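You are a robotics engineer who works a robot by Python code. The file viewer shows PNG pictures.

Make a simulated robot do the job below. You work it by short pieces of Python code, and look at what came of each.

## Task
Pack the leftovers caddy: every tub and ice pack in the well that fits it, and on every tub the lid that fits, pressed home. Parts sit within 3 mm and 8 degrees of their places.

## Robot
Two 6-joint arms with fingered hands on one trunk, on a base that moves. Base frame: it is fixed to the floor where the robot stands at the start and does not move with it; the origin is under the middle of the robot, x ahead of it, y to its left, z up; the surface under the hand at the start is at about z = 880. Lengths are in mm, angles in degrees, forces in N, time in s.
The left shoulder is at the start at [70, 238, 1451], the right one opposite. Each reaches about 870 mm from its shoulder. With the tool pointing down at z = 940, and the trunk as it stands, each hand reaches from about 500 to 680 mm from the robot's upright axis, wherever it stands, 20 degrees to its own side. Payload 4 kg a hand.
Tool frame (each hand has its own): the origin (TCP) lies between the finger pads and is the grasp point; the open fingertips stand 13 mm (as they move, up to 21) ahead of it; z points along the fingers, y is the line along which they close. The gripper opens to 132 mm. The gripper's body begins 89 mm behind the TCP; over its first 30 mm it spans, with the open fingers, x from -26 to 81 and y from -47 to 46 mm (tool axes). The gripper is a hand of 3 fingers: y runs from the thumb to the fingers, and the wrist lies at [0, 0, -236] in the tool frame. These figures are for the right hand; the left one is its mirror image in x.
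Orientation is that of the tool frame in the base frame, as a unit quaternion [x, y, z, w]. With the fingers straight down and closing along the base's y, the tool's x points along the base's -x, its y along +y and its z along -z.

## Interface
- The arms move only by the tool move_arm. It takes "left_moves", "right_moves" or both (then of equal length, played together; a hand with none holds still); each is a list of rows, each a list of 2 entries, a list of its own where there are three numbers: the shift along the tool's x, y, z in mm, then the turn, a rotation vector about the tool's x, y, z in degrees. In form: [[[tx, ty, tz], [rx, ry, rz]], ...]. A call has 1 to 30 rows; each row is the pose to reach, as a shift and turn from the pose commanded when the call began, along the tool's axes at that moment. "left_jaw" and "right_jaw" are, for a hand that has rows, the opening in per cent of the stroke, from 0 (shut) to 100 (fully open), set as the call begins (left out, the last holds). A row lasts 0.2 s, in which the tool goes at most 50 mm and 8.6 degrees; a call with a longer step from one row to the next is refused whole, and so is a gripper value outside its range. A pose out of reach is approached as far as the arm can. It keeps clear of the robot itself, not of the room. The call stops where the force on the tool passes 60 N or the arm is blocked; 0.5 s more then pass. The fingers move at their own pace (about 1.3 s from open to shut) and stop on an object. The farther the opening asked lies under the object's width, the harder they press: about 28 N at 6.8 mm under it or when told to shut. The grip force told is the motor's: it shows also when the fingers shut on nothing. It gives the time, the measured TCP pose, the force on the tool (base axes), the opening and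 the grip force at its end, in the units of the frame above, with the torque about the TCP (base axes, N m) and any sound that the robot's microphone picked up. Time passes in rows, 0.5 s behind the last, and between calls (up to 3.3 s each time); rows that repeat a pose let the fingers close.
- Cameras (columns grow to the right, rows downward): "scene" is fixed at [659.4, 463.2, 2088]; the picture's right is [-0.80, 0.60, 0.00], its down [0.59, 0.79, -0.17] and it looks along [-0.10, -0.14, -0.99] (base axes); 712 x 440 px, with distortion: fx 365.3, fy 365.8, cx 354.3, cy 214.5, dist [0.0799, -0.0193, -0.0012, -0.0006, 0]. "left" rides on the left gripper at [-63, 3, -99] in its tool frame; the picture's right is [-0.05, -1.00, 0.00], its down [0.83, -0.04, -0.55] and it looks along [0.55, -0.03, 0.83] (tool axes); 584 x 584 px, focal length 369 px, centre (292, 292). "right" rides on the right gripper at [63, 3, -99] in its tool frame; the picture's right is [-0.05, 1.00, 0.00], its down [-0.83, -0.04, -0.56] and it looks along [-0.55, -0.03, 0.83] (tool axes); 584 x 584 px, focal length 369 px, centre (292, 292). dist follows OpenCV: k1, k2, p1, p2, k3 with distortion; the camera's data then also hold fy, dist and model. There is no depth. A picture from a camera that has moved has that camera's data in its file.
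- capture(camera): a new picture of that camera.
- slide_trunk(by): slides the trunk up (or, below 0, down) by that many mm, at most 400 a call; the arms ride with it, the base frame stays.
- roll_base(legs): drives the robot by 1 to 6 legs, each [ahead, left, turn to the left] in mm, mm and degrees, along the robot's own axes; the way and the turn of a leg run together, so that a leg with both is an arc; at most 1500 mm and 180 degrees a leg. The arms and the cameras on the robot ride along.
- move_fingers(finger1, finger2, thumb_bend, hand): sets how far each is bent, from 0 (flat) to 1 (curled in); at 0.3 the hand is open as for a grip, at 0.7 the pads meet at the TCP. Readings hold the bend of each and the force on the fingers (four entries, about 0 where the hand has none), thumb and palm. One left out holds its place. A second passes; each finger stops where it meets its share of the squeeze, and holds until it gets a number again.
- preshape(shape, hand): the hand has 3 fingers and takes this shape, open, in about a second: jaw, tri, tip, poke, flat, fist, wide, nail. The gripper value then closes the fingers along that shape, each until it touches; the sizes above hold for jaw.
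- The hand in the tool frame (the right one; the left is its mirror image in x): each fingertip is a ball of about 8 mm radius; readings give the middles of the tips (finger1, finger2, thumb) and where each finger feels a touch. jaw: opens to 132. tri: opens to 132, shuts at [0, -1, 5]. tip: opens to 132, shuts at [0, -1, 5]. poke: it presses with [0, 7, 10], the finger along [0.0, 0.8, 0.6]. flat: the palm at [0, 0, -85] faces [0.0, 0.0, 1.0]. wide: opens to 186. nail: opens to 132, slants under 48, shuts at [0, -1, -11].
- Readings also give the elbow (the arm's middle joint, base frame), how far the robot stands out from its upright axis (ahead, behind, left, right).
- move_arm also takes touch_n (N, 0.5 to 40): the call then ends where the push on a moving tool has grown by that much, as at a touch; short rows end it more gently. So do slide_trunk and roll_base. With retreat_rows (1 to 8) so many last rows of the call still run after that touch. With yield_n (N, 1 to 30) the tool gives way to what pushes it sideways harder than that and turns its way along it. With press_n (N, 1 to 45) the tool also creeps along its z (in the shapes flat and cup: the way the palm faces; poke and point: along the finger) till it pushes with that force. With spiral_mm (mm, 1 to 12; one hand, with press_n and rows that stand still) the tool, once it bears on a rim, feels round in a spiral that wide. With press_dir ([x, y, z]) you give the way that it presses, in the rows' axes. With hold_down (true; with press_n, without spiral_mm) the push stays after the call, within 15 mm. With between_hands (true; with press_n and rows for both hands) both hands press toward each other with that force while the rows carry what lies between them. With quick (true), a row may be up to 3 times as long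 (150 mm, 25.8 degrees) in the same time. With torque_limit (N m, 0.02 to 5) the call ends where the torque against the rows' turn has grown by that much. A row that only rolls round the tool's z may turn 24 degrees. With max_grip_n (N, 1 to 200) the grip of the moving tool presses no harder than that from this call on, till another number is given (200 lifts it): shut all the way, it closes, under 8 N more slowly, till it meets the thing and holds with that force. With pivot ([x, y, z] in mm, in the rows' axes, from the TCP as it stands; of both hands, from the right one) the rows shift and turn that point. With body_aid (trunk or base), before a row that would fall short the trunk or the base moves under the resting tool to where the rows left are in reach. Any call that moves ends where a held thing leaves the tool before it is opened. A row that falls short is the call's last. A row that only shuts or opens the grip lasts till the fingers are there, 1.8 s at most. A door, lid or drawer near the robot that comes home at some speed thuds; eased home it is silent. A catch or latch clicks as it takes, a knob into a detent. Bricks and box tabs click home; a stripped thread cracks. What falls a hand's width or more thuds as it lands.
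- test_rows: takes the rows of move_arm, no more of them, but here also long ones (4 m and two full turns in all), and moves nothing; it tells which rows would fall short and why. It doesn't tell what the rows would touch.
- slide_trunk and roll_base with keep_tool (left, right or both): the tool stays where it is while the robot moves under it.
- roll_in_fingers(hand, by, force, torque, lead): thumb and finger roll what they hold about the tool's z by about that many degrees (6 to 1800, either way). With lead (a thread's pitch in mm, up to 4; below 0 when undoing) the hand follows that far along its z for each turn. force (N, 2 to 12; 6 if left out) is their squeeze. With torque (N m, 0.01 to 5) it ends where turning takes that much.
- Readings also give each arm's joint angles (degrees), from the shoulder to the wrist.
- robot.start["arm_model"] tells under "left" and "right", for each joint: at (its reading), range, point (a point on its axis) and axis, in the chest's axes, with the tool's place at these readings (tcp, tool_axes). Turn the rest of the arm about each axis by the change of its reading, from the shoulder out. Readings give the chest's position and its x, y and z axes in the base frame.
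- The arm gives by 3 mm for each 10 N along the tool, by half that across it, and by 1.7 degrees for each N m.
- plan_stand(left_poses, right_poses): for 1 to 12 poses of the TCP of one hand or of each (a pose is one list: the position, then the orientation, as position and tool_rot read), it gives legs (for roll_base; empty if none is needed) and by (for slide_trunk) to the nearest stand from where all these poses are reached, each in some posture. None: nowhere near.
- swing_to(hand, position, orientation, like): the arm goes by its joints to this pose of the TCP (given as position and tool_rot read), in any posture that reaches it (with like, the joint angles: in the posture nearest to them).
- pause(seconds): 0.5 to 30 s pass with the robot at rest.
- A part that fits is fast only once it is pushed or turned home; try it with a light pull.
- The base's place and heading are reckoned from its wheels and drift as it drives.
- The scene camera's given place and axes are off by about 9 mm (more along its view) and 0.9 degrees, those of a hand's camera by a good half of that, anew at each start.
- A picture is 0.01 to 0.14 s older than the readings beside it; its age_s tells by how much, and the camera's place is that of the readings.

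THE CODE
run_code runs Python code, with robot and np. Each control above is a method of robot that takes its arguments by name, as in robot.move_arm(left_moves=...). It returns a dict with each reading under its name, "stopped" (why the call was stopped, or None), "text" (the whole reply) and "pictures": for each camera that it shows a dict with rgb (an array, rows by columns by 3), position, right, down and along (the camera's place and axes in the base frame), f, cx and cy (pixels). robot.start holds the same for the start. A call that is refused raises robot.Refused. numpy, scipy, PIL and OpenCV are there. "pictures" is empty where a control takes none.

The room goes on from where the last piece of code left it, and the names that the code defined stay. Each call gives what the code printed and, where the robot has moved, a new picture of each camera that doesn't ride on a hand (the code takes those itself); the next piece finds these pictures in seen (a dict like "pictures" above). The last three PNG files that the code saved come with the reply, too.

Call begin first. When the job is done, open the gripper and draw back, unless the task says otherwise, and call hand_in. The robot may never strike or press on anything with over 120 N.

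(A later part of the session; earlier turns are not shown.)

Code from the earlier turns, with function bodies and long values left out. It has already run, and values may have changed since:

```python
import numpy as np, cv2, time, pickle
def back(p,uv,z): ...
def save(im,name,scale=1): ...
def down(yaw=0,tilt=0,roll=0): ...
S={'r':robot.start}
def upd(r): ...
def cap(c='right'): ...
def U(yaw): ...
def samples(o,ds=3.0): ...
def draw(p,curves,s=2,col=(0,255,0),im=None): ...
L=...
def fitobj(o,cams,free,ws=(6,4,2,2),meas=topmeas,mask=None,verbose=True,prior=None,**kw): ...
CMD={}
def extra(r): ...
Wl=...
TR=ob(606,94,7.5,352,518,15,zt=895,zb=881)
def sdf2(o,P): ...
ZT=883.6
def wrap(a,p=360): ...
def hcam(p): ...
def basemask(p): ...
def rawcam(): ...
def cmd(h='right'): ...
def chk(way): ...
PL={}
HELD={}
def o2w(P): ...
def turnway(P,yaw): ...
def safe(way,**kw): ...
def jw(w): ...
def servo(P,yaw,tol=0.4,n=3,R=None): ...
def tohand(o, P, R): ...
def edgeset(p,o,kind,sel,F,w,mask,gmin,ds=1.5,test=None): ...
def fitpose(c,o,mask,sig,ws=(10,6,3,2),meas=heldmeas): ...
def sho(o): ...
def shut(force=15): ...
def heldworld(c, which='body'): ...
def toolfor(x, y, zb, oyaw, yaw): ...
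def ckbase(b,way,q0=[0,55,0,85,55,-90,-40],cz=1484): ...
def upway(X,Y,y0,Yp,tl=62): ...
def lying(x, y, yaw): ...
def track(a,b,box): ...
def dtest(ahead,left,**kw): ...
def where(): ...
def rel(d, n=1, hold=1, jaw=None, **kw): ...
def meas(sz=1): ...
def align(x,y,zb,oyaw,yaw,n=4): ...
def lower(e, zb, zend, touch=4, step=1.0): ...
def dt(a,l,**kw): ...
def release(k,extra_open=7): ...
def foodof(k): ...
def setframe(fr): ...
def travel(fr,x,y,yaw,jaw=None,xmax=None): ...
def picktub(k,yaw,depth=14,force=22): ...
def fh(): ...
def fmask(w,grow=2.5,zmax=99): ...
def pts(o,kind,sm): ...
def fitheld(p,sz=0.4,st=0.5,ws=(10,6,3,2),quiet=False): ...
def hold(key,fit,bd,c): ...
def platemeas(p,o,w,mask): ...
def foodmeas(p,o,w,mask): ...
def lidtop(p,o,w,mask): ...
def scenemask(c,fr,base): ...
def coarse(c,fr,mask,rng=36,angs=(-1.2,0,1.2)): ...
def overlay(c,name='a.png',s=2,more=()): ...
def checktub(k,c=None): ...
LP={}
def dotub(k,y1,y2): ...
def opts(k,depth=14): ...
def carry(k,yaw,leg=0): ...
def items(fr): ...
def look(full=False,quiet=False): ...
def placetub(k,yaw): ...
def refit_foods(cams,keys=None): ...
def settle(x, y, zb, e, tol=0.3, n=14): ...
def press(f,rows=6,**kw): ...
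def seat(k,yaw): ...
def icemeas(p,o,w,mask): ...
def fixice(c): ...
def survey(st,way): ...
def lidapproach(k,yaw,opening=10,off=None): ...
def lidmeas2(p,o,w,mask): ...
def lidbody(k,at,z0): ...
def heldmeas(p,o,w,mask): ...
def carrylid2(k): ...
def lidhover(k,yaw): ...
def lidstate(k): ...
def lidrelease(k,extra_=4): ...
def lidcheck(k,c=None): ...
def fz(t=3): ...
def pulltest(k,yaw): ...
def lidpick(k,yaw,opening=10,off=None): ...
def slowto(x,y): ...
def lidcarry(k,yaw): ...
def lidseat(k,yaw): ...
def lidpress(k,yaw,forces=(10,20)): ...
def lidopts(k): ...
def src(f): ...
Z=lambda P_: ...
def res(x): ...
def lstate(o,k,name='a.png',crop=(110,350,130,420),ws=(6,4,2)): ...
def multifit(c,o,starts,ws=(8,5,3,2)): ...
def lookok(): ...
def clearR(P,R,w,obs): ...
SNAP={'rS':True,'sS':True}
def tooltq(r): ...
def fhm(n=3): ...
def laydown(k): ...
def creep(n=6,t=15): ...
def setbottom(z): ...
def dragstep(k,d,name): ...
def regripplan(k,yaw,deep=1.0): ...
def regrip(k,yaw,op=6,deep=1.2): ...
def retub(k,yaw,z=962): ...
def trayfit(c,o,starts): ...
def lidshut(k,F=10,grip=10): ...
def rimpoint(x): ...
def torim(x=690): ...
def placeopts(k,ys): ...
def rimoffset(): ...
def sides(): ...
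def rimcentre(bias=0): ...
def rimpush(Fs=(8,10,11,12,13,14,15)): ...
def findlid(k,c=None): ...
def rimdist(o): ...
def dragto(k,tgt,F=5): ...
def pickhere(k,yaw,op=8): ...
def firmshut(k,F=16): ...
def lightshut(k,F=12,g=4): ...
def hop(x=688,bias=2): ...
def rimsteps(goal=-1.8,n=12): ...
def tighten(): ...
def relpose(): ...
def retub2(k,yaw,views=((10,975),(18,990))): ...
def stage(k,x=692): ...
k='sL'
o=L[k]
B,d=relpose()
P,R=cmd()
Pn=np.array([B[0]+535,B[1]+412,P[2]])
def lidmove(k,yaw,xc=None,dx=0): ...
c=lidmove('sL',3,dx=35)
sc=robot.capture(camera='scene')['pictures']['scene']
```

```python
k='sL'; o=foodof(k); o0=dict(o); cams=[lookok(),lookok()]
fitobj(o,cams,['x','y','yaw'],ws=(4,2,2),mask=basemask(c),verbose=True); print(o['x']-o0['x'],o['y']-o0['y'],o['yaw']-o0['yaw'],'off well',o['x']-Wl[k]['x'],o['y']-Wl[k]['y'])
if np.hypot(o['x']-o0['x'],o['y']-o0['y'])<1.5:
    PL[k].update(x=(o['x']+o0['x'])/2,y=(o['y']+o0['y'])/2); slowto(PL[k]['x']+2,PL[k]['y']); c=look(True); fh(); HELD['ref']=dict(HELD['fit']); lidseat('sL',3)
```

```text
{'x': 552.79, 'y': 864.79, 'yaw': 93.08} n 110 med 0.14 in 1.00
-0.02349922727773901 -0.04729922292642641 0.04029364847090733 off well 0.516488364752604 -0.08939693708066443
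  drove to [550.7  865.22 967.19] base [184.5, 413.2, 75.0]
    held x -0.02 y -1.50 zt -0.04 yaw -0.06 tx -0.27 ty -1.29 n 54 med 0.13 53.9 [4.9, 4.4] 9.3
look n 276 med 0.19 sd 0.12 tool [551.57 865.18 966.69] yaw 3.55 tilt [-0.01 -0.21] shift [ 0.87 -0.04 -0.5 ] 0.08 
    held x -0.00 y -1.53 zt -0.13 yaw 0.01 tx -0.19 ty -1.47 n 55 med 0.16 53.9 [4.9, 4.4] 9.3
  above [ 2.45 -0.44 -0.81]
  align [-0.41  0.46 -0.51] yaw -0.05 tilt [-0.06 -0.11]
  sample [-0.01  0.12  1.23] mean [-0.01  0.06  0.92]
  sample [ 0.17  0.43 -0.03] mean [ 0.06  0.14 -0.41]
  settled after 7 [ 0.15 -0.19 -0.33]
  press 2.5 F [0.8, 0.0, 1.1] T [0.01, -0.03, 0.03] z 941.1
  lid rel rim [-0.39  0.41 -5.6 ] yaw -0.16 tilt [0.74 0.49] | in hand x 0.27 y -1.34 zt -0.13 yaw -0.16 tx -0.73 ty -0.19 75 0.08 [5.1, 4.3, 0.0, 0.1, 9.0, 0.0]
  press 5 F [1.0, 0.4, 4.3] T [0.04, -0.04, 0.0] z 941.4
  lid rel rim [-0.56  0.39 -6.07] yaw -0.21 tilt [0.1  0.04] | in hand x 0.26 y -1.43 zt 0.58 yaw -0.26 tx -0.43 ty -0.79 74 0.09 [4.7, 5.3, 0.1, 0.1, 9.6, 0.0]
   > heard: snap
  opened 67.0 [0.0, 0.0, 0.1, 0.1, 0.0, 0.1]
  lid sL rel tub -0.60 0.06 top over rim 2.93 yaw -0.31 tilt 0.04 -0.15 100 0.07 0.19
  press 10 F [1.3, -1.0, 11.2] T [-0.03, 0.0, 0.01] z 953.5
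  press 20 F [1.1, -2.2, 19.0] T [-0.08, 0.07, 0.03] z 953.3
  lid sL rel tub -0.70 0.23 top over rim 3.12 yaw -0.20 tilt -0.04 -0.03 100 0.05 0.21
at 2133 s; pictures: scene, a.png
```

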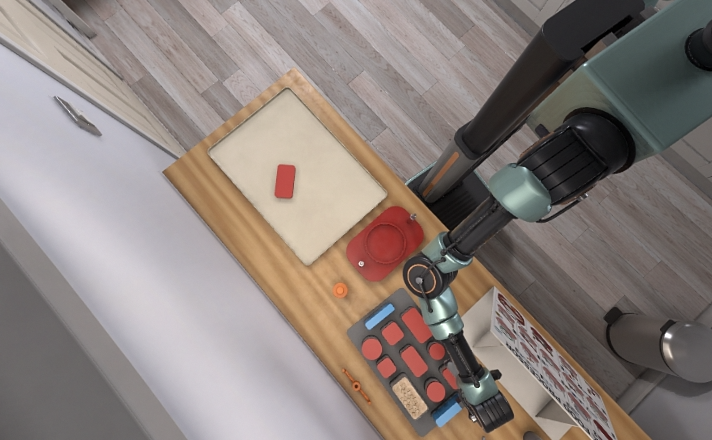

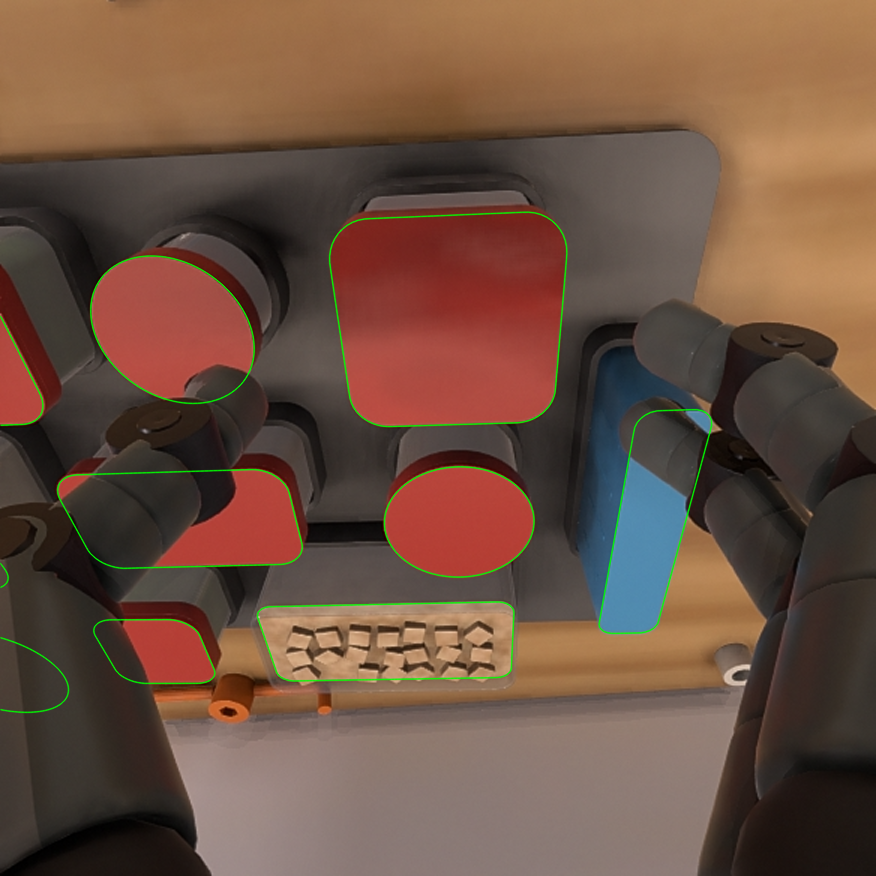

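```python
SNAP['sL']=True
r=upd(robot.roll_base(legs=[[-60,-50,0]],touch_n=8)); CMD.clear(); extra(r); c=look(True)
k='rL'; o=L[k]; c=travel('tray',o['x'],o['y'],o['yaw'],jw(o['b']+8),xmax=700)
safe([([o['x'],o['y'],ZT+75],down(o['yaw']))],quiet=True,hold=1,step=30); c=lookok(); findlid(k,c)
pickhere(k,o['yaw']); lightshut(k)
def stage(k,x=692):
    q=rimpoint(x)-62*U(TR['yaw']+90); rel([0,0,3],n=3); B=heldworld(rawcam()[1])[0]; print('  bottom',B[2])
    P,R=toolfor(B[0],B[1],max(B[2],ZT+7),TR['yaw'],TR['yaw']); safe([(P,R)],quiet=True,step=5,astep=3,hold=1); fh()
    slowto(q[0],q[1]); print('   thumb/finger side %.2f %.2f'%sides(),heldworld(rawcam()[1])[0],S['r']['right_wrist_force'])
stage(k,668); save(cap()['rgb'],'b.png',1.5); print(relpose())
```

```text
look n 375 med 0.24 sd 0.07 tool [605.05 802.82 978.92] yaw 3.09 tilt [0.03 0.11] shift [-0.6  -1.38  1.7 ] 0.17 
base [42.6, -351.2, 74.3] stop None
look n 173 med 0.06 sd 0.26 tool [ 663.93   82.92 1112.31] yaw 51.57 tilt [-0.3  -0.01] shift [-1.99 -4.96  0.3 ] 0.60 
  found rL size 114.1 59.6 x 656.34 y 90.22 zt 892.61 yaw 51.57 tx 0.00 ty 0.00 135 0.04
   (132, 0.5388482906652796) x 657.17 y 91.16 zt 892.61 yaw 51.56 tx 0.00 ty 0.00
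   (126, 0.8899550375102945) x 658.77 y 91.32 zt 892.61 yaw 51.56 tx 0.00 ty 0.00
  low err [-0.73  0.58  1.13]
  press 2.5 F [-0.7, 0.4, 2.5] T [-0.06, -0.03, -0.01] z 898.1
  shut 56.1 [2.1, 1.7, 0.0, 0.0, 5.6, 0.0] [0.12 0.01 0.02] [-0.52 -1.32 -2.21]
    held x -0.92 y -1.45 zt -4.96 yaw -0.17 tx -0.47 ty -0.09 n 119 med 0.06 56.1 [2.1, 1.7] 5.6
  press 12 F [-1.3, -2.1, 12.3] T [-0.12, -0.01, -0.03] z 897.9
   tool torque/force [0.1  0.06 0.03] [  2.25  -0.87 -12.31] [6.1, 2.5, 0.0, 0.0, 10.0, 0.0]
    held x -0.93 y -1.66 zt -4.73 yaw -0.15 tx -0.45 ty 0.05 n 119 med 0.06 56.6 [6.1, 2.5] 10.0
    held x -0.92 y -1.70 zt -4.74 yaw -0.15 tx -0.42 ty -0.02 n 120 med 0.06 56.4 [4.5, 2.1] 8.1
   thumb/finger side -4.52 -4.96 7.5 [[12.1, 34.9, 6.1], [-11.9, 34.5, 4.8], [-0.2, -38.4, 3.5]]
    held x -0.93 y -1.63 zt -4.82 yaw -0.18 tx -0.49 ty -0.18 n 119 med 0.06 56.5 [2.5, 1.7] 5.8
   thumb/finger side -4.56 -5.07 3.5 [[12.1, 34.9, 6.1], [-11.9, 34.5, 4.8], [-0.2, -38.4, 3.5]]
    held x -0.92 y -1.26 zt -4.92 yaw -0.24 tx -0.59 ty -1.13 n 116 med 0.06 55.9 [1.7, 1.9] 3.6
   thumb/finger side -4.61 -5.22 0.0 [[12.1, 34.9, 6.1], [-11.9, 34.5, 4.8], [-0.2, -38.4, 3.5]]
    held x -0.92 y -1.26 zt -4.93 yaw -0.23 tx -0.60 ty -1.13 n 116 med 0.06 55.9 [1.6, 1.8] 3.7
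   thumb/finger side -4.62 -5.23 -0.3 [[12.1, 34.9, 6.1], [-11.9, 34.5, 4.8], [-0.2, -38.4, 3.5]]
  bottom 891.7343222314557
    held x -0.92 y -1.26 zt -4.91 yaw -0.26 tx -0.53 ty -1.12 n 111 med 0.07 55.9 [1.7, 1.9] 3.6
  drove to [676.16 294.42 900.57] base [112.3, -157.4, 74.5]
    held x -0.91 y -1.23 zt -4.89 yaw -0.25 tx -0.57 ty -1.09 n 117 med 0.07 55.9 [1.7, 1.9] 3.6
   thumb/finger side -4.59 -5.19 [675.29 293.12 886.77] [0.2, 0.4, 0.3]
(array([ 115.71, -127.39,    0.  ]), array([560.44, 421.81, 900.57]))
at 2169 s; pictures: scene, a.png, b.png
```

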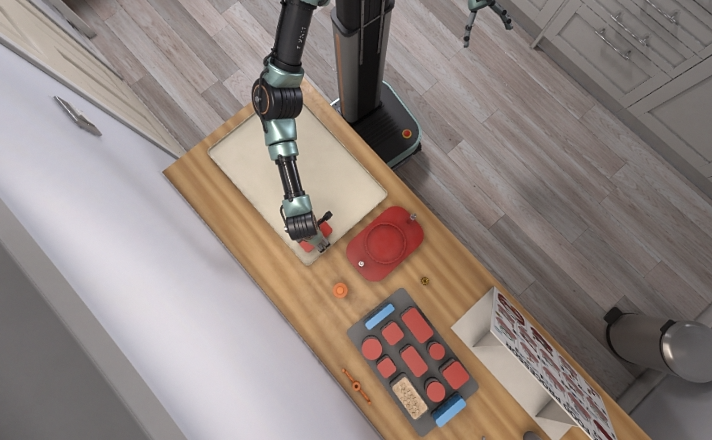

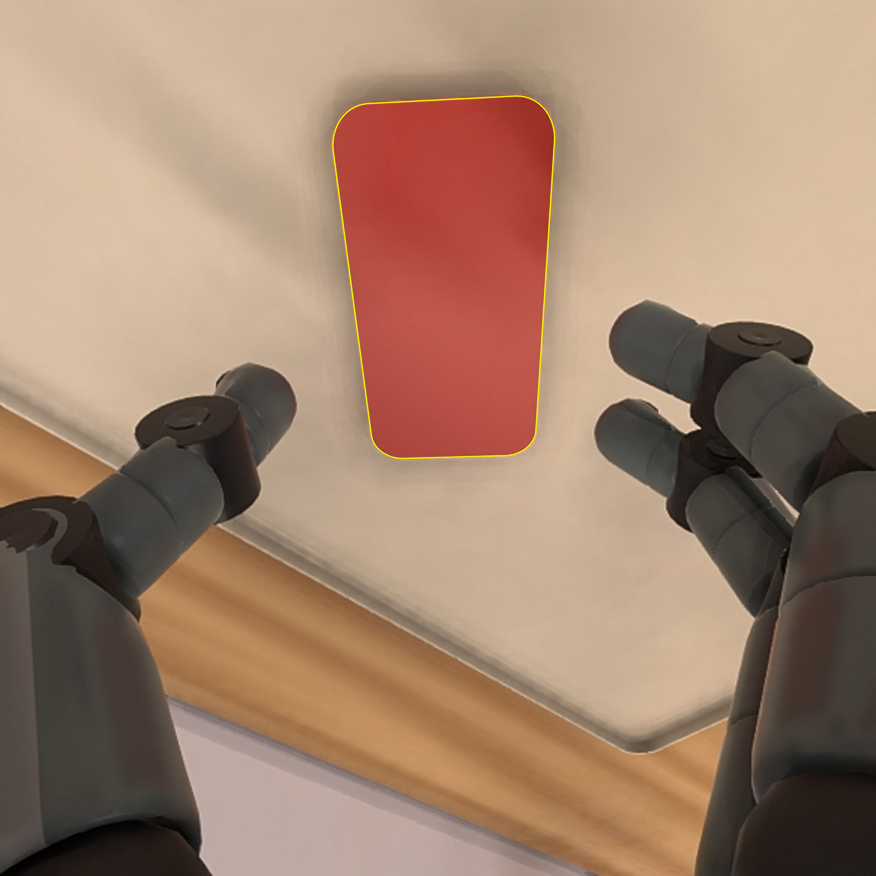

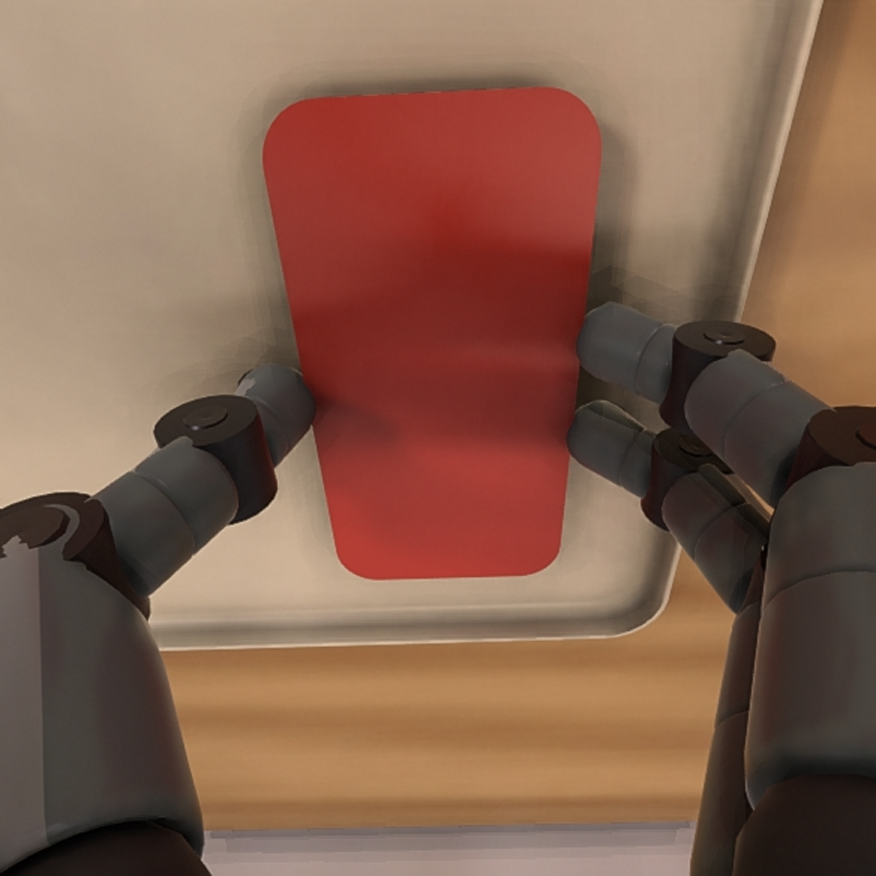

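```python
def rimoffset():
    c=rawcam()[1]; B=heldworld(c)[0]; im=c['rgb'].astype(float); g=im[...,2]; out=[]
    for v in range(5,48,6):
        row=cv2.GaussianBlur(g[v-2:v+3],(0,0),0.8).mean(0); d=np.diff(row[225:335]); u=225+np.argmin(d)+0.5
        out.append((back(c,np.array([[u,v]],float),894.2)[0]-B)[:2])
    out=np.array(out); s=out@U(TR['yaw']+90)[:2]; print('  rim outer edge rel lid',np.round(s,1)); return float(np.median(s))-1.3
rel([0,0,4],n=3); hop(x=674,bias=-1); save(cap()['rgb'],'b.png',1.5); rimsteps(goal=-1.7,n=14)
```

```text
held x -0.90 y -1.24 zt -4.92 yaw -0.26 tx -0.58 ty -1.11 n 116 med 0.08 55.9 [1.7, 1.9] 3.6
    held x -0.90 y -1.24 zt -4.94 yaw -0.25 tx -0.58 ty -1.14 n 116 med 0.10 55.9 [1.7, 1.9] 3.5
    held x -0.89 y -1.20 zt -4.89 yaw -0.25 tx -0.74 ty -1.16 n 108 med 0.10 55.9 [1.6, 1.8] 3.6
  rim outer edge rel lid [-2.2 -2.3 -2.4 -2.2 -2.3 -2.4 -2.2 -2.3]
  shift -2.5695625302188523
  rim outer edge rel lid [-0.3 -0.3 -0.2 -0.2 -0.3 -0.1 -0.2 -0.3]
    held x -0.89 y -1.19 zt -4.89 yaw -0.25 tx -0.76 ty -1.16 n 110 med 0.09 55.9 [1.7, 1.9] 3.6
   thumb/finger side -4.50 -5.29 F -0.5
    held x -0.89 y -1.19 zt -4.88 yaw -0.24 tx -0.72 ty -1.17 n 109 med 0.09 55.9 [1.7, 1.9] 3.6
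   thumb/finger side -4.51 -5.25 F 0.0
    held x -0.89 y -1.20 zt -4.89 yaw -0.24 tx -0.70 ty -1.17 n 109 med 0.09 55.9 [1.7, 2.0] 3.6
   thumb/finger side -4.52 -5.25 F 0.1
    held x -1.02 y -1.28 zt -4.16 yaw -0.26 tx -0.97 ty -1.31 n 109 med 0.08 55.9 [1.6, 1.8] 4.0
   thumb/finger side -3.65 -4.66 F 1.0
    held x -0.70 y -1.26 zt -3.58 yaw -0.24 tx -1.09 ty -1.20 n 109 med 0.09 55.9 [1.5, 1.8] 4.1
   thumb/finger side -3.02 -4.15 F 3.2
    held x -0.73 y -1.28 zt -3.26 yaw -0.25 tx -1.19 ty -1.19 n 107 med 0.09 55.9 [1.5, 1.8] 4.3
   thumb/finger side -2.65 -3.88 F 3.4
    held x -0.85 y -1.29 zt -2.45 yaw -0.25 tx -1.54 ty -1.19 n 105 med 0.09 55.9 [1.6, 1.9] 4.4
   thumb/finger side -1.65 -3.25 F 4.9
    held x -0.84 y -1.31 zt -0.23 yaw -0.25 tx -0.88 ty -1.22 n 105 med 0.08 55.7 [1.1, 1.5] 3.9
   thumb/finger side 0.22 -0.68 F 3.7
at 2182 s; pictures: scene, b.png
```

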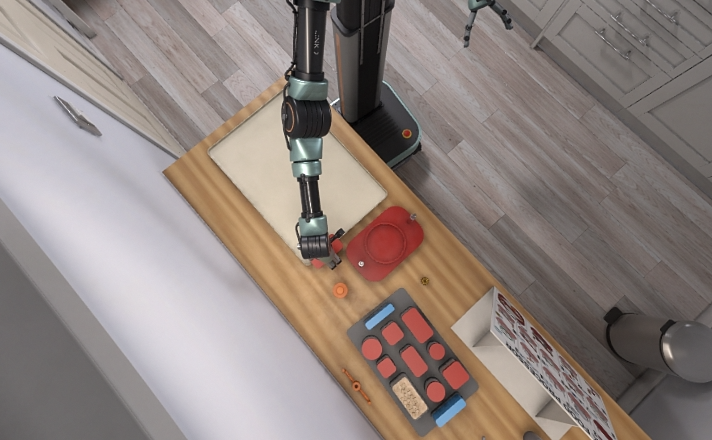

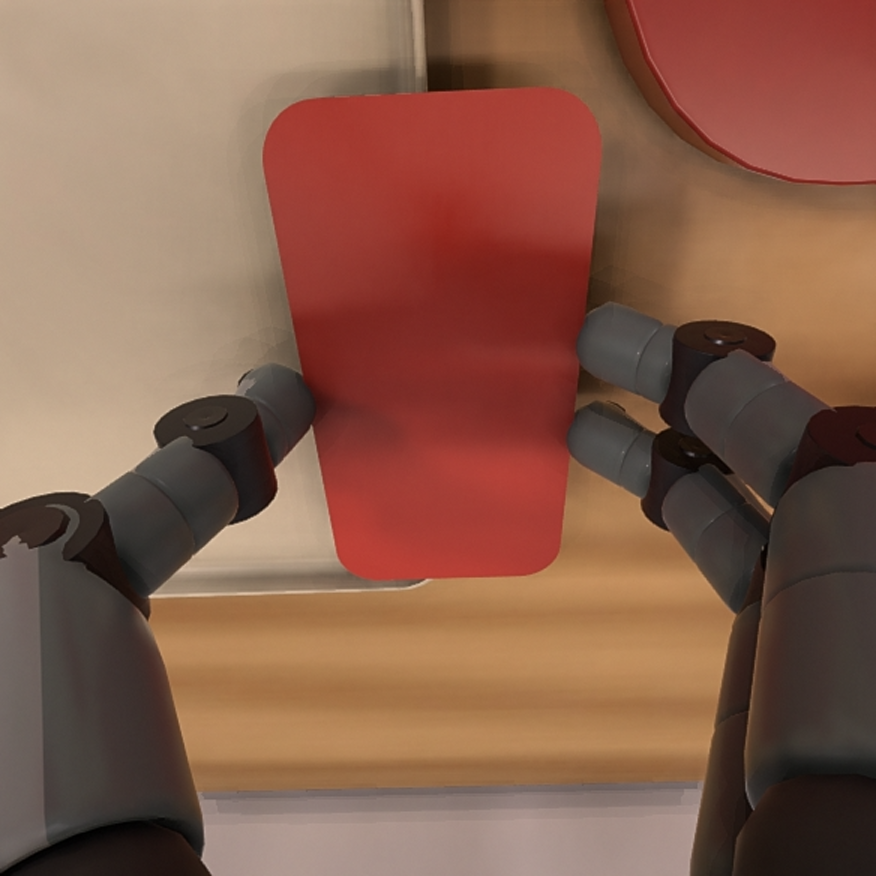

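```python
tighten(); placeopts('rL',(-87,93))
setbottom(926); B,d=relpose(); P,R=cmd(); Pn=np.array([B[0]+568,B[1]+410,P[2]]); safe([(Pn,R)],quiet=True,step=8,hold=1); fh()
k='rL'; w=PL[k]; HELD['ref']=dict(HELD['fit']); slowto(499,255)
P=cmd()[0]; safe(turnway(P,-87),quiet=True,hold=1,astep=5); fh(); setbottom(927); save(cap()['rgb'],'b.png',1.5); print(cmd()[0])
```

```text
held x -0.85 y -1.42 zt -0.01 yaw -0.23 tx -0.82 ty -1.18 n 104 med 0.09 54.2 [5.1, 4.3] 10.2
    held x -0.71 y -1.29 zt -0.51 yaw -0.20 tx -0.71 ty 0.79 n 104 med 0.10 53.9 [5.1, 4.6] 9.6
   unloaded: thumb/finger side -0.14 -0.88
-87 held [(14.0, 'cM'), (26.3, 'rS')] open 66 [(9.9, 'cM'), (23.1, 'rS')]
93 held [(3.9, 'cM'), (16.5, 'rS')] open 66 [(-0.5, 'cM'), (13.3, 'rS')]
    held x -0.66 y -1.34 zt -0.61 yaw -0.20 tx -0.53 ty 0.75 n 111 med 0.11 53.9 [5.1, 4.5] 9.4
  drove to [504.05 256.35 935.35] base [-67.8, -137.1, 74.4]
    held x -0.75 y -1.33 zt -0.71 yaw -0.30 tx -0.45 ty -0.43 n 112 med 0.14 54.2 [4.4, 5.1] 9.5
    held x -0.74 y -1.32 zt -0.64 yaw -0.33 tx -0.48 ty -0.38 n 112 med 0.16 54.2 [4.3, 5.1] 9.3
[504.05 256.35 936.74]
at 2198 s; pictures: scene, b.png
```

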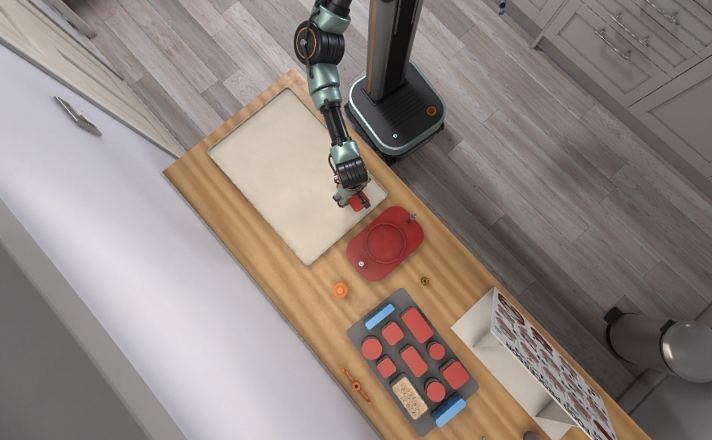

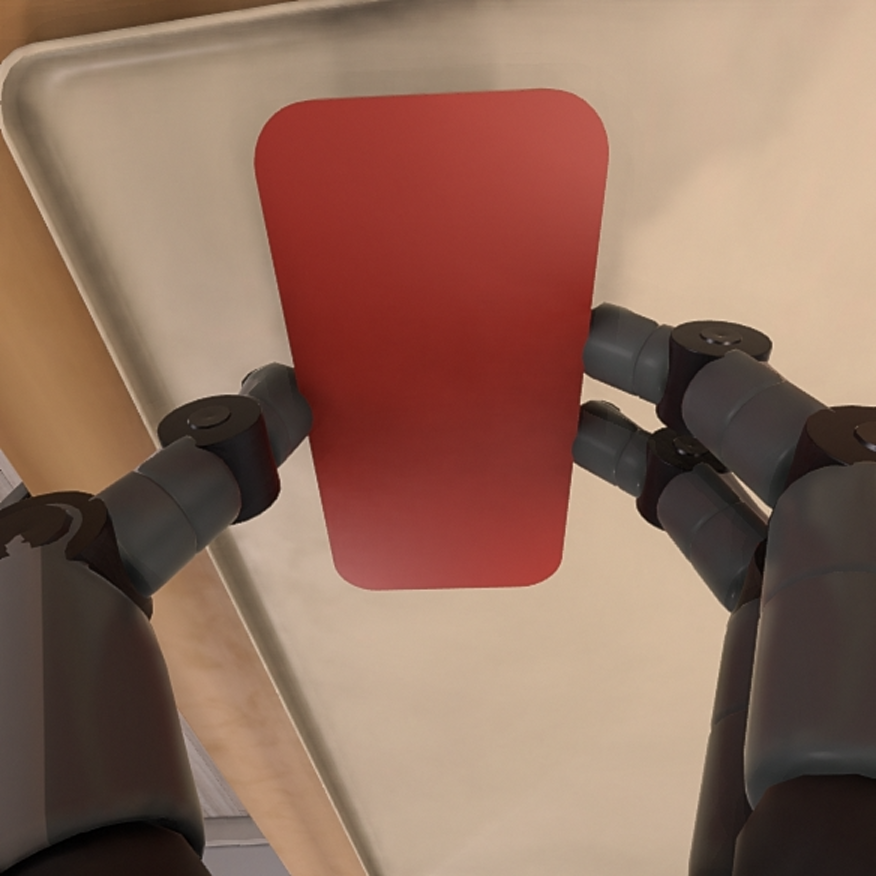

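```python
c=rawcam()[1]; Bc=back(c,np.array([[80,250],[260,700],[150,22]])/1.5,894.2); print(Bc, sdf2(TR,Bc[:,:2]))
if np.abs(sdf2(TR,Bc[:,:2])).max()<16:
    setframe('caddy'); slowto(499,535); setbottom(958); look(True); slowto(660,690); c=look(True); slowto(w['x'],w['y']-50); c=look(True); overlay(c,'b.png',1.5); fh(); print(relpose())
```

```text
[[408.93 276.89 894.2 ]
 [420.86  75.5  894.2 ]
 [439.88 323.68 894.2 ]] [-8.96  6.19 -5.14]
  drove to [502.96 521.29 934.81] base [9.1, 140.3, 73.9]
    held x -0.81 y -1.25 zt -0.52 yaw -0.29 tx -0.86 ty -0.28 n 65 med 0.07 54.2 [4.4, 5.1] 9.4
look n 18 med 0.08 sd 0.53 tool [497.07 532.12 967.99] yaw -87.31 tilt [-0.05 -0.16] shift [-6.99 11.01 -0.  ] 0.18 BAD
  drove to [656.42 681.32 967.39] base [204.8, 253.2, 73.8]
    held x -0.87 y -1.36 zt -0.11 yaw -0.44 tx -0.36 ty -0.18 n 88 med 0.06 54.2 [4.4, 5.1] 9.5
look n 176 med 0.31 sd 0.12 tool [651.29 698.33 967.66] yaw -87.35 tilt [-0.18 -0.12] shift [-5.14 17.01  0.27] 0.43 
  drove to [699.39 792.09 966.59] base [275.8, 325.5, 73.7]
    held x -0.82 y -1.36 zt -0.24 yaw -0.33 tx -0.48 ty -0.35 n 100 med 0.08 54.2 [4.3, 5.2] 9.4
look n 298 med 0.23 sd 0.11 tool [700.11 792.95 966.53] yaw -87.27 tilt [-0.23 -0.09] shift [ 0.72  0.85 -0.05] -0.03 
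    held x -0.83 y -1.36 zt -0.24 yaw -0.33 tx -0.50 ty -0.36 n 99 med 0.08 54.2 [4.3, 5.2] 9.4
(array([132.95, 383.34,   0.  ]), array([567.16, 409.61, 966.53]))
at 2213 s; pictures: scene, b.png
```

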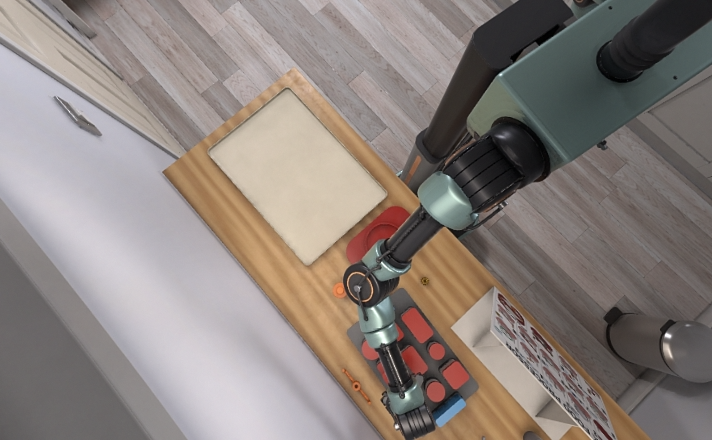

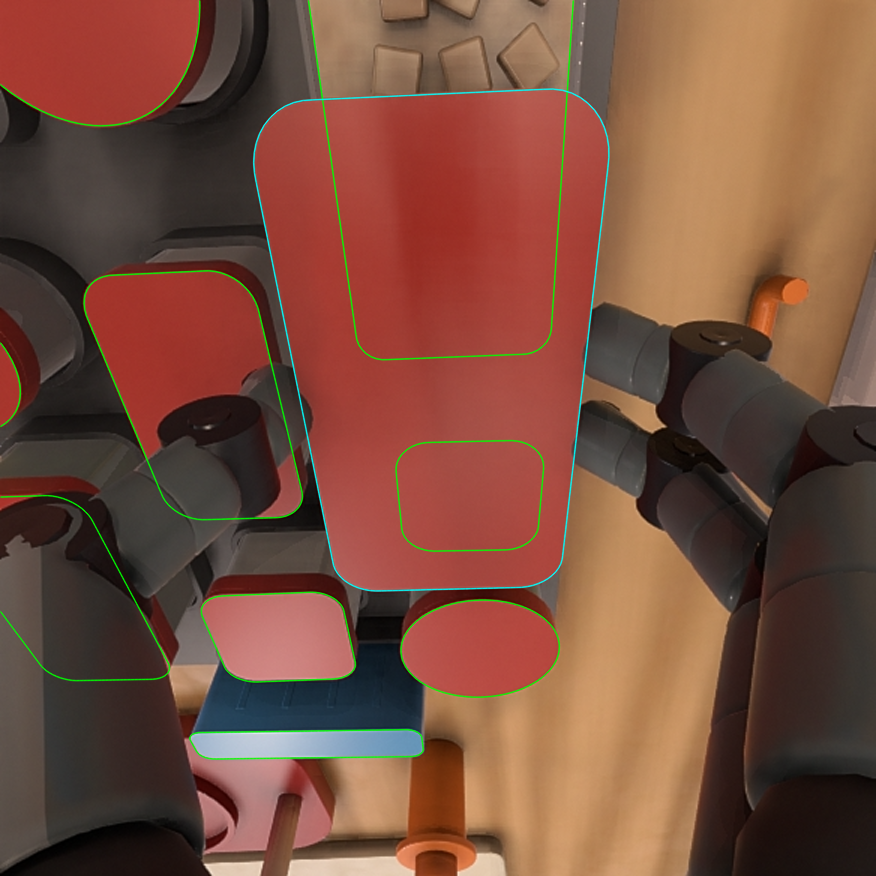

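```python
slowto(w['x'],w['y']-3); c=look(True); fh(); HELD['ref']=dict(HELD['fit']); print(relpose()); overlay(c,'b.png',1.5); lidseat('rL',-87)
```

```text
drove to [700.37 835.4  967.03] base [288.0, 370.3, 73.5]
    held x -0.82 y -1.33 zt -0.23 yaw -0.31 tx -0.67 ty -0.34 n 88 med 0.07 54.2 [4.5, 5.1] 9.4
look n 346 med 0.20 sd 0.10 tool [698.15 838.02 967.47] yaw -87.26 tilt [-0.18 -0.04] shift [-2.22  2.61  0.45] 0.11 
    held x -0.82 y -1.33 zt -0.23 yaw -0.31 tx -0.70 ty -0.35 n 88 med 0.07 54.2 [4.5, 5.1] 9.4
(array([130.52, 431.28,   0.  ]), array([567.63, 406.74, 967.47]))
  above [ 0.06  1.39 -0.23]
  align [0.6  0.05 0.17] yaw -0.09 tilt [-0.14 -0.03]
  sample [0.67 0.05 0.18] mean [0.33 0.03 0.39]
  sample [ 0.02  0.   -0.68] mean [ 0.01  0.   -0.63]
  settled after 0 [ 0.03 -0.01 -0.67]
  press 2.5 F [0.7, 0.6, 1.0] T [-0.01, 0.02, 0.01] z 940.0
  lid rel rim [ 0.35  0.28 -6.35] yaw -0.13 tilt [0.04 0.12] | in hand x -0.87 y -1.32 zt 0.03 yaw -0.37 tx -0.80 ty -0.48 113 0.06 [4.6, 5.2, 0.1, 0.1, 9.4, 0.0]
  press 5 F [-0.5, -0.6, 4.9] T [-0.01, 0.01, 0.0] z 939.7
  lid rel rim [ 0.47  0.39 -6.19] yaw -0.16 tilt [0.15 0.06] | in hand x -0.76 y -1.16 zt 0.60 yaw -0.34 tx -0.83 ty -0.51 113 0.07 [4.6, 5.3, 0.1, 0.0, 10.1, 0.0]
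   > heard: snap
  opened 64.9 [0.0, 0.0, 0.1, 0.0, 0.1, 0.0]
  lid rL rel tub 0.57 0.45 top over rim 2.93 yaw -0.06 tilt -0.04 0.10 138 0.03 0.11
  press 10 F [1.6, -1.3, 9.0] T [0.02, 0.01, -0.04] z 953.0
  press 20 F [0.7, -3.1, 19.9] T [0.06, -0.05, -0.06] z 952.7
  lid rL rel tub 0.49 0.54 top over rim 3.01 yaw 0.00 tilt -0.02 0.16 137 0.04 0.13
at 2237 s; pictures: scene, b.png, a.png
```

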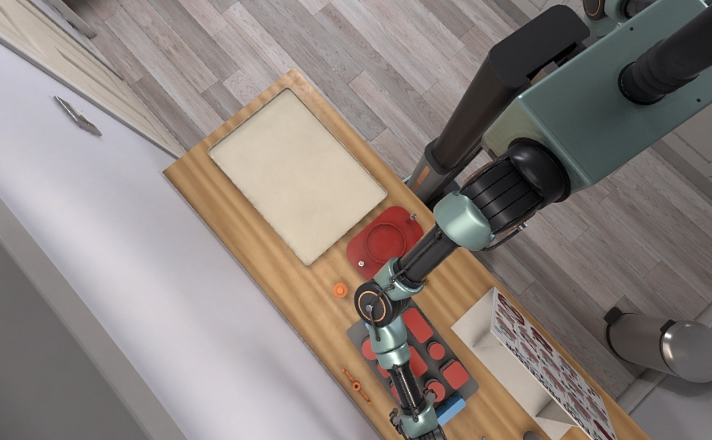

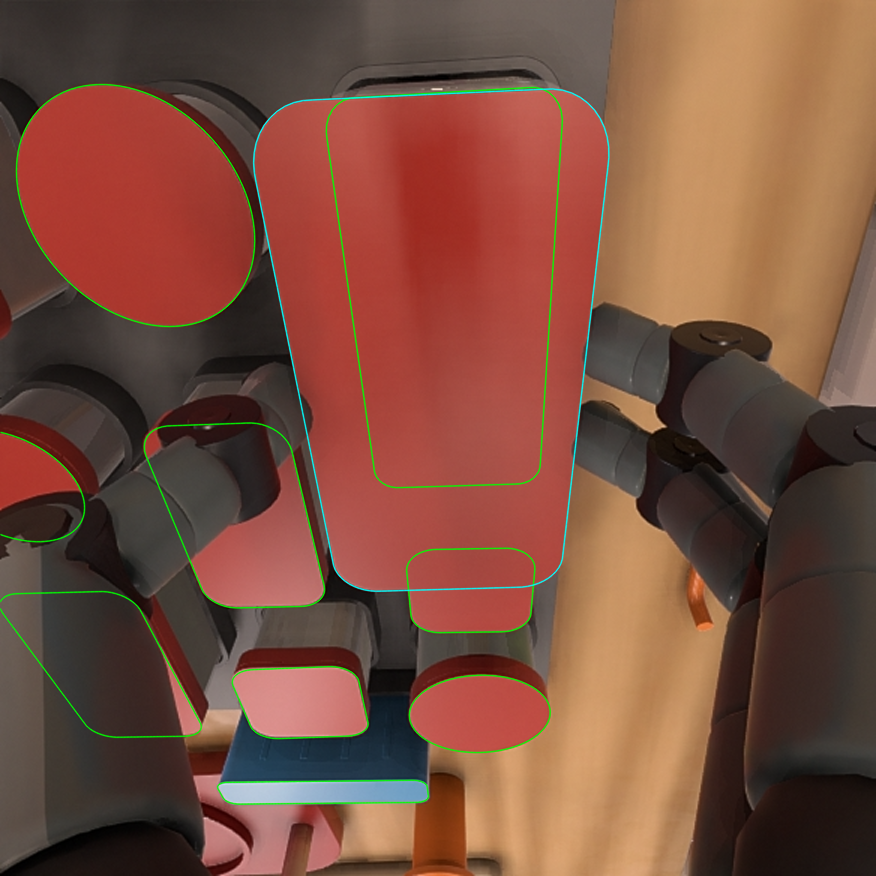

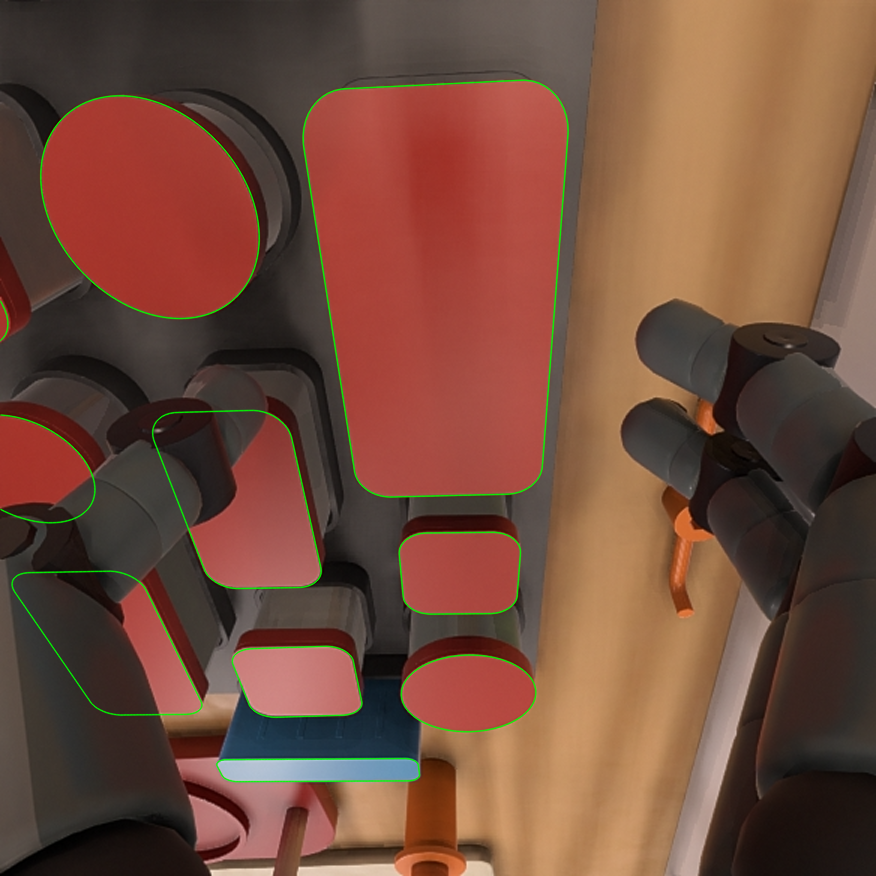

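```python
SNAP['rL']=True; views=[]
c=travel('caddy',640,850,-87,100); views.append(lookok()); overlay(views[-1],'a.png',2)
P=cmd()[0]; safe([(P+[0,0,-70],down(-87))],quiet=True,hold=1); views.append(lookok())
c=travel('caddy',630,720,-87,100); views.append(lookok())
c=travel('caddy',630,700,90,100); views.append(lookok()); overlay(views[-1],'b.png',2)
P=cmd()[0]; safe([(P+[0,0,-70],down(90))],quiet=True,hold=1); views.append(lookok())
mk=fmask(132,1)
for k in LP:
    rows=[]
    for c in views:
        q=dict(LP[k])
        try: n,med,sd=fitpose(c,q,mk,dict(x=3,y=3,yaw=3,zt=3,tx=2,ty=2),ws=(4,3,2),meas=lidmeas2)
        except Exception: continue
        full=len(samples(q,2))
        if n>0.6*full and med<0.25: rows.append([q['x']-Wl[k]['x'],q['y']-Wl[k]['y'],q['zt']-PL[k]['zt'],0 if q['round'] else wrap(q['yaw']-3.07,90),q['tx'],q['ty']])
    print(k,len(rows),'off well x,y / top over rim / yaw / tilt',np.round(np.mean(rows,0),2) if rows else None)
```

```text
base [272.4, 370.7, 73.4] stop None
look n 740 med 0.21 sd 0.20 tool [ 647.13  842.63 1114.29] yaw -86.75 tilt [-0.06  0.38] shift [-0.98  0.59  2.3 ] 0.20 
base [231.1, 249.5, 73.7] stop None
look n 482 med 0.13 sd 0.19 tool [ 636.35  710.37 1114.08] yaw -87.36 tilt [ 0.18 -0.01] shift [ 0.31 -2.6  -0.38] -0.04 
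base [217.1, 239.6, 73.5] stop None
look n 768 med 0.24 sd 0.21 tool [ 634.14  696.23 1111.41] yaw 89.75 tilt [0.08 0.17] shift [-1.25  0.45  1.28] 0.08 
rS 5 off well x,y / top over rim / yaw / tilt [-0.81 -0.35  3.42 -0.32  0.27 -0.11]
sS 3 off well x,y / top over rim / yaw / tilt [ 1.56 -0.26  1.61 -1.03 -0.09  0.5 ]
cS 4 off well x,y / top over rim / yaw / tilt [ 0.35  0.73  2.65  0.   -0.24 -0.34]
rM 5 off well x,y / top over rim / yaw / tilt [-1.19  0.42 -0.93  0.29 -0.46 -2.14]
sM 4 off well x,y / top over rim / yaw / tilt [-0.27  1.93  4.44  0.04 -0.13  0.47]
cM 4 off well x,y / top over rim / yaw / tilt [ 1.18  0.53  3.57  0.   -0.07  0.31]
cL 5 off well x,y / top over rim / yaw / tilt [1.69 0.63 2.04 0.   0.02 1.09]
sL 3 off well x,y / top over rim / yaw / tilt [-0.84  1.31  1.37 -0.68  0.72 -0.63]
rL 3 off well x,y / top over rim / yaw / tilt [ 1.96  1.49 -0.23  0.27  0.6   1.65]
at 2255 s; pictures: scene, a.png, b.png
```

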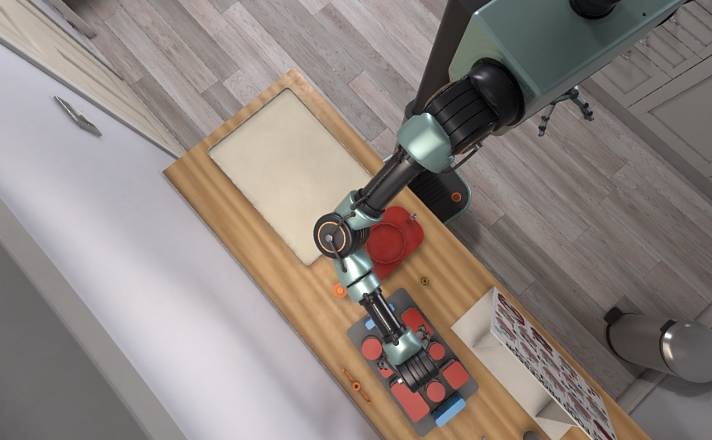

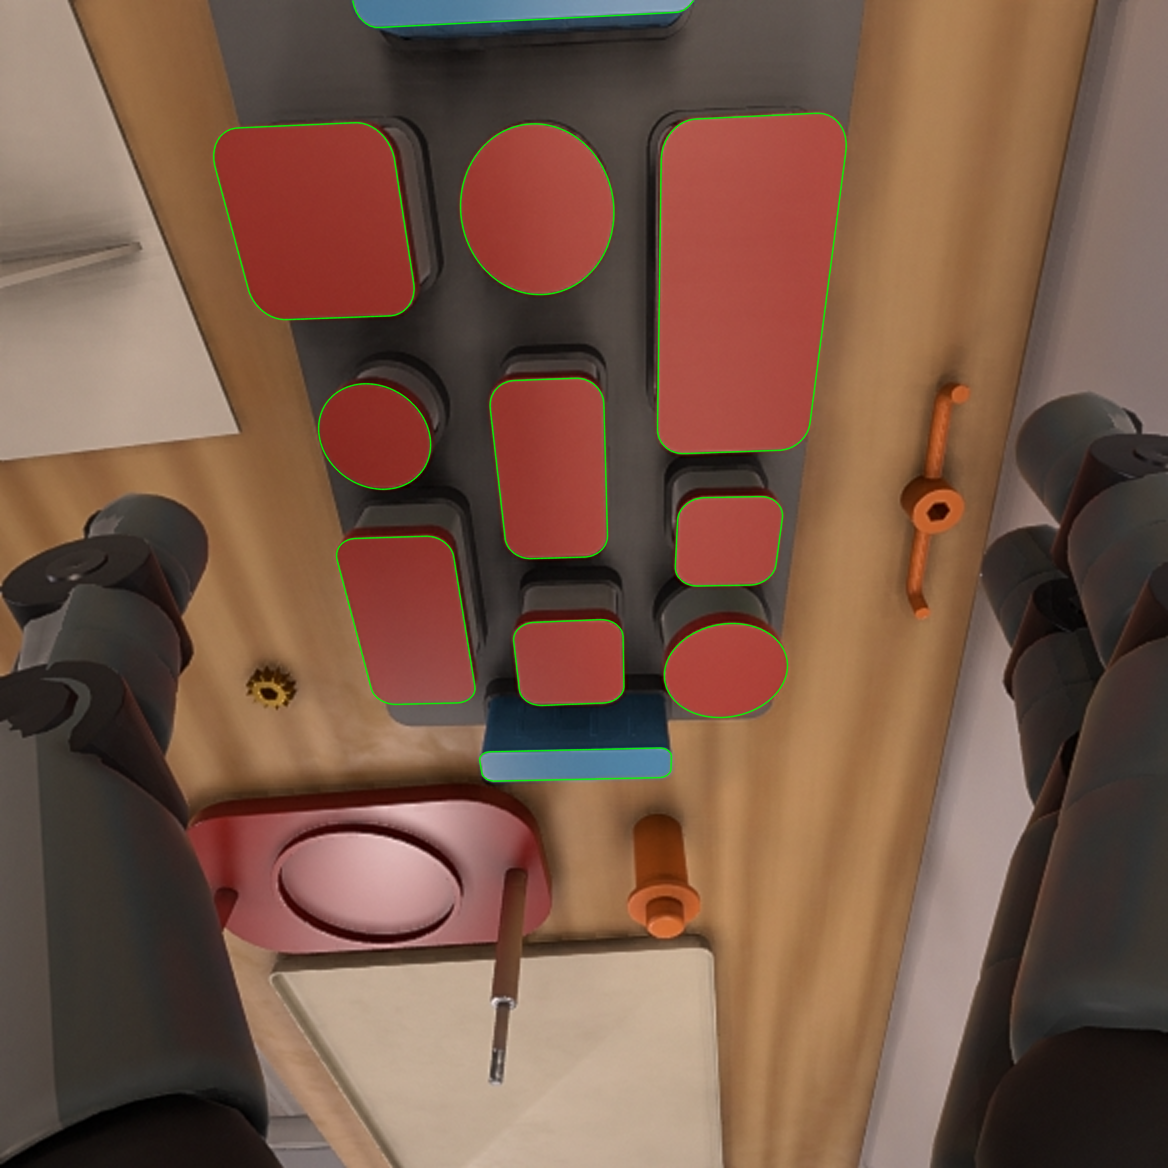

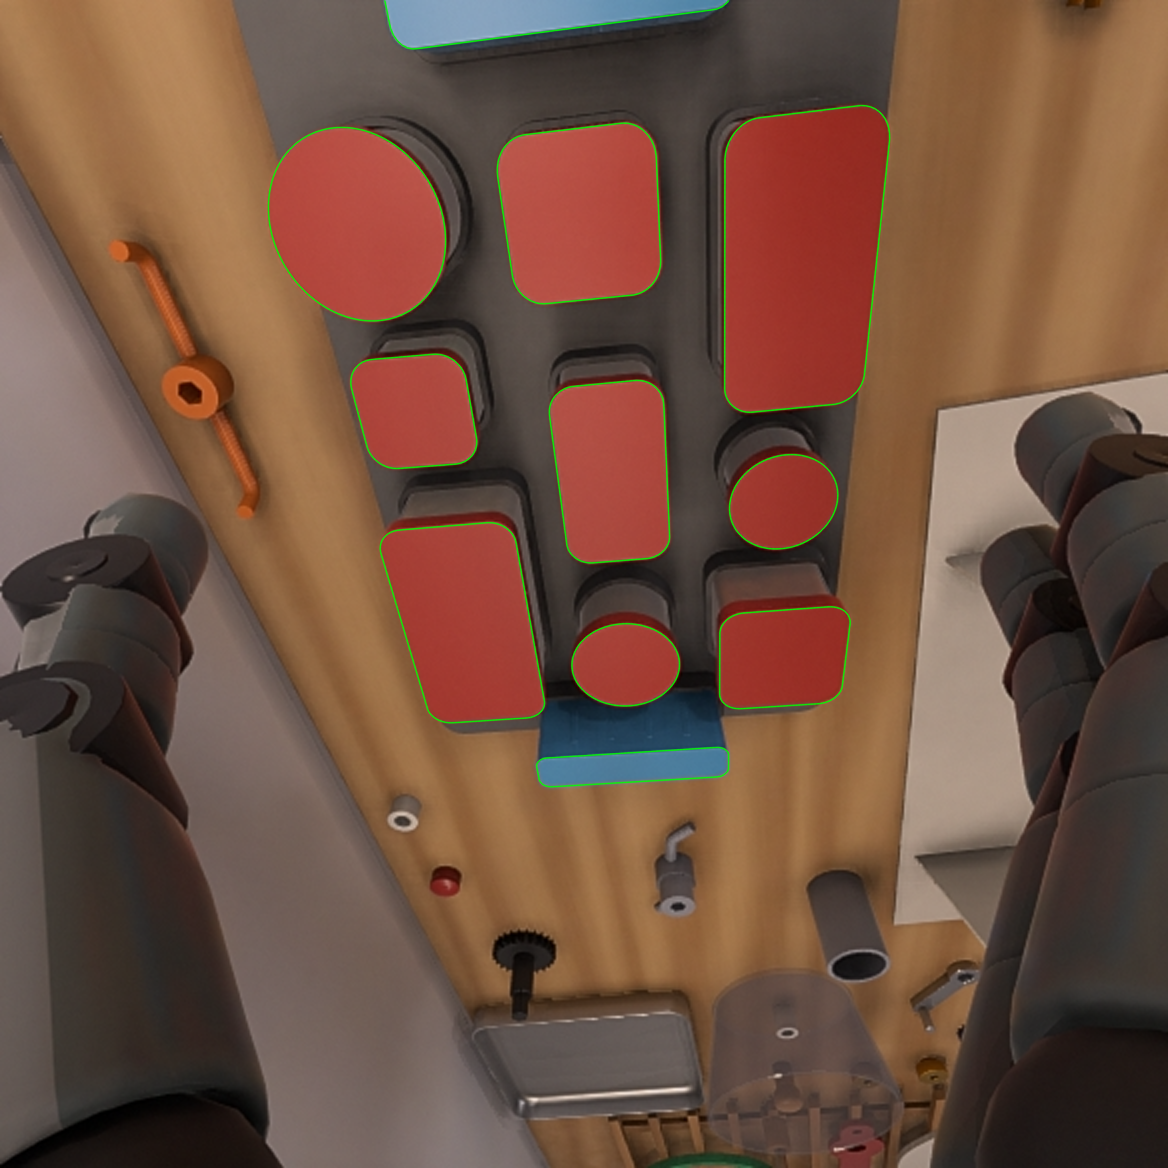

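```python
for k in LP:
    q=dict(LP[k]); q.setdefault('tx',0); q.setdefault('ty',0)
    free=['x','y','zt','tx','ty']+([] if q['round'] else ['yaw'])
    try:
        r=fitobj(q,views,free,ws=(3,2,2),meas=lidmeas2,mask=mk,verbose=False)
        print(k,'n',len(r),'med %.2f'%np.median(np.abs(r)),'off well %.1f %.1f'%(q['x']-Wl[k]['x'],q['y']-Wl[k]['y']),'top over rim %.1f'%(q['zt']-PL[k]['zt']),'yaw %.1f'%(0 if q['round'] else wrap(q['yaw']-3.07,90)),'tilt %.1f %.1f'%(q['tx'],q['ty']),'| well size',Wl[k]['a'],Wl[k]['b'])
    except Exception as e: print(k,repr(e))
for k in ('i1','i2'):
    q=foodof(k); r=fitobj(q,views,['x','y','zt','yaw'],ws=(4,2,2),mask=mk,verbose=False)
    print(k,'n',len(r),'med %.2f'%np.median(np.abs(r)),'off well %.1f %.1f'%(q['x']-Wl[k]['x'],q['y']-Wl[k]['y']),'top %.1f (seated %.1f)'%(q['zt'],PL[k]['zt']),'yaw %.1f'%wrap(q['yaw']-3.07,90))
c=views[-1]; im=draw(c,[pts(Wl[k],'t',samples(Wl[k],1)) for k in Wl],2,(255,255,0)); save(im,'a.png',1)
```

```text
rS n 430 med 0.12 off well -0.8 0.2 top over rim 3.3 yaw -0.2 tilt -0.1 0.0 | well size 78.17157646941978 41.988047431354246
sS n 321 med 0.13 off well 1.1 0.6 top over rim 2.8 yaw -0.9 tilt -0.3 0.1 | well size 42.02332178122059 42.00543692281419
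cS n 270 med 0.13 off well 0.5 0.9 top over rim 2.9 yaw 0.0 tilt -0.9 0.3 | well size 41.924033193010914 42.5
rM n 573 med 0.20 off well 0.7 1.0 top over rim 2.6 yaw 0.0 tilt 0.0 -0.0 | well size 94.17340607720354 49.07639756684915
sM n 374 med 0.13 off well -0.3 1.1 top over rim 3.2 yaw 0.1 tilt -0.1 1.3 | well size 48.970763105027594 49.01680554661131
cM n 269 med 0.09 off well 1.1 0.9 top over rim 3.1 yaw 0.0 tilt -0.3 0.7 | well size 48.952347302802224 49.5
cL n 413 med 0.12 off well 1.4 0.7 top over rim 2.4 yaw 0.0 tilt 0.3 0.6 | well size 55.92919457355571 56.0
sL n 71 med 0.29 off well -1.2 3.9 top over rim 0.6 yaw -1.1 tilt 1391.9 -0.0 | well size 56.08658751993312 56.12332802320014
rL n 398 med 0.19 off well 1.0 -0.4 top over rim 1.1 yaw -0.1 tilt 1444.9 0.2 | well size 110.32886677590133 56.13428380673826
i1 n 397 med 0.10 off well -0.0 0.9 top 943.2 (seated 943.1) yaw 0.1
i2 n 258 med 0.11 off well 0.5 -0.1 top 943.2 (seated 943.1) yaw -0.2
at 2255 s; pictures: a.png
```

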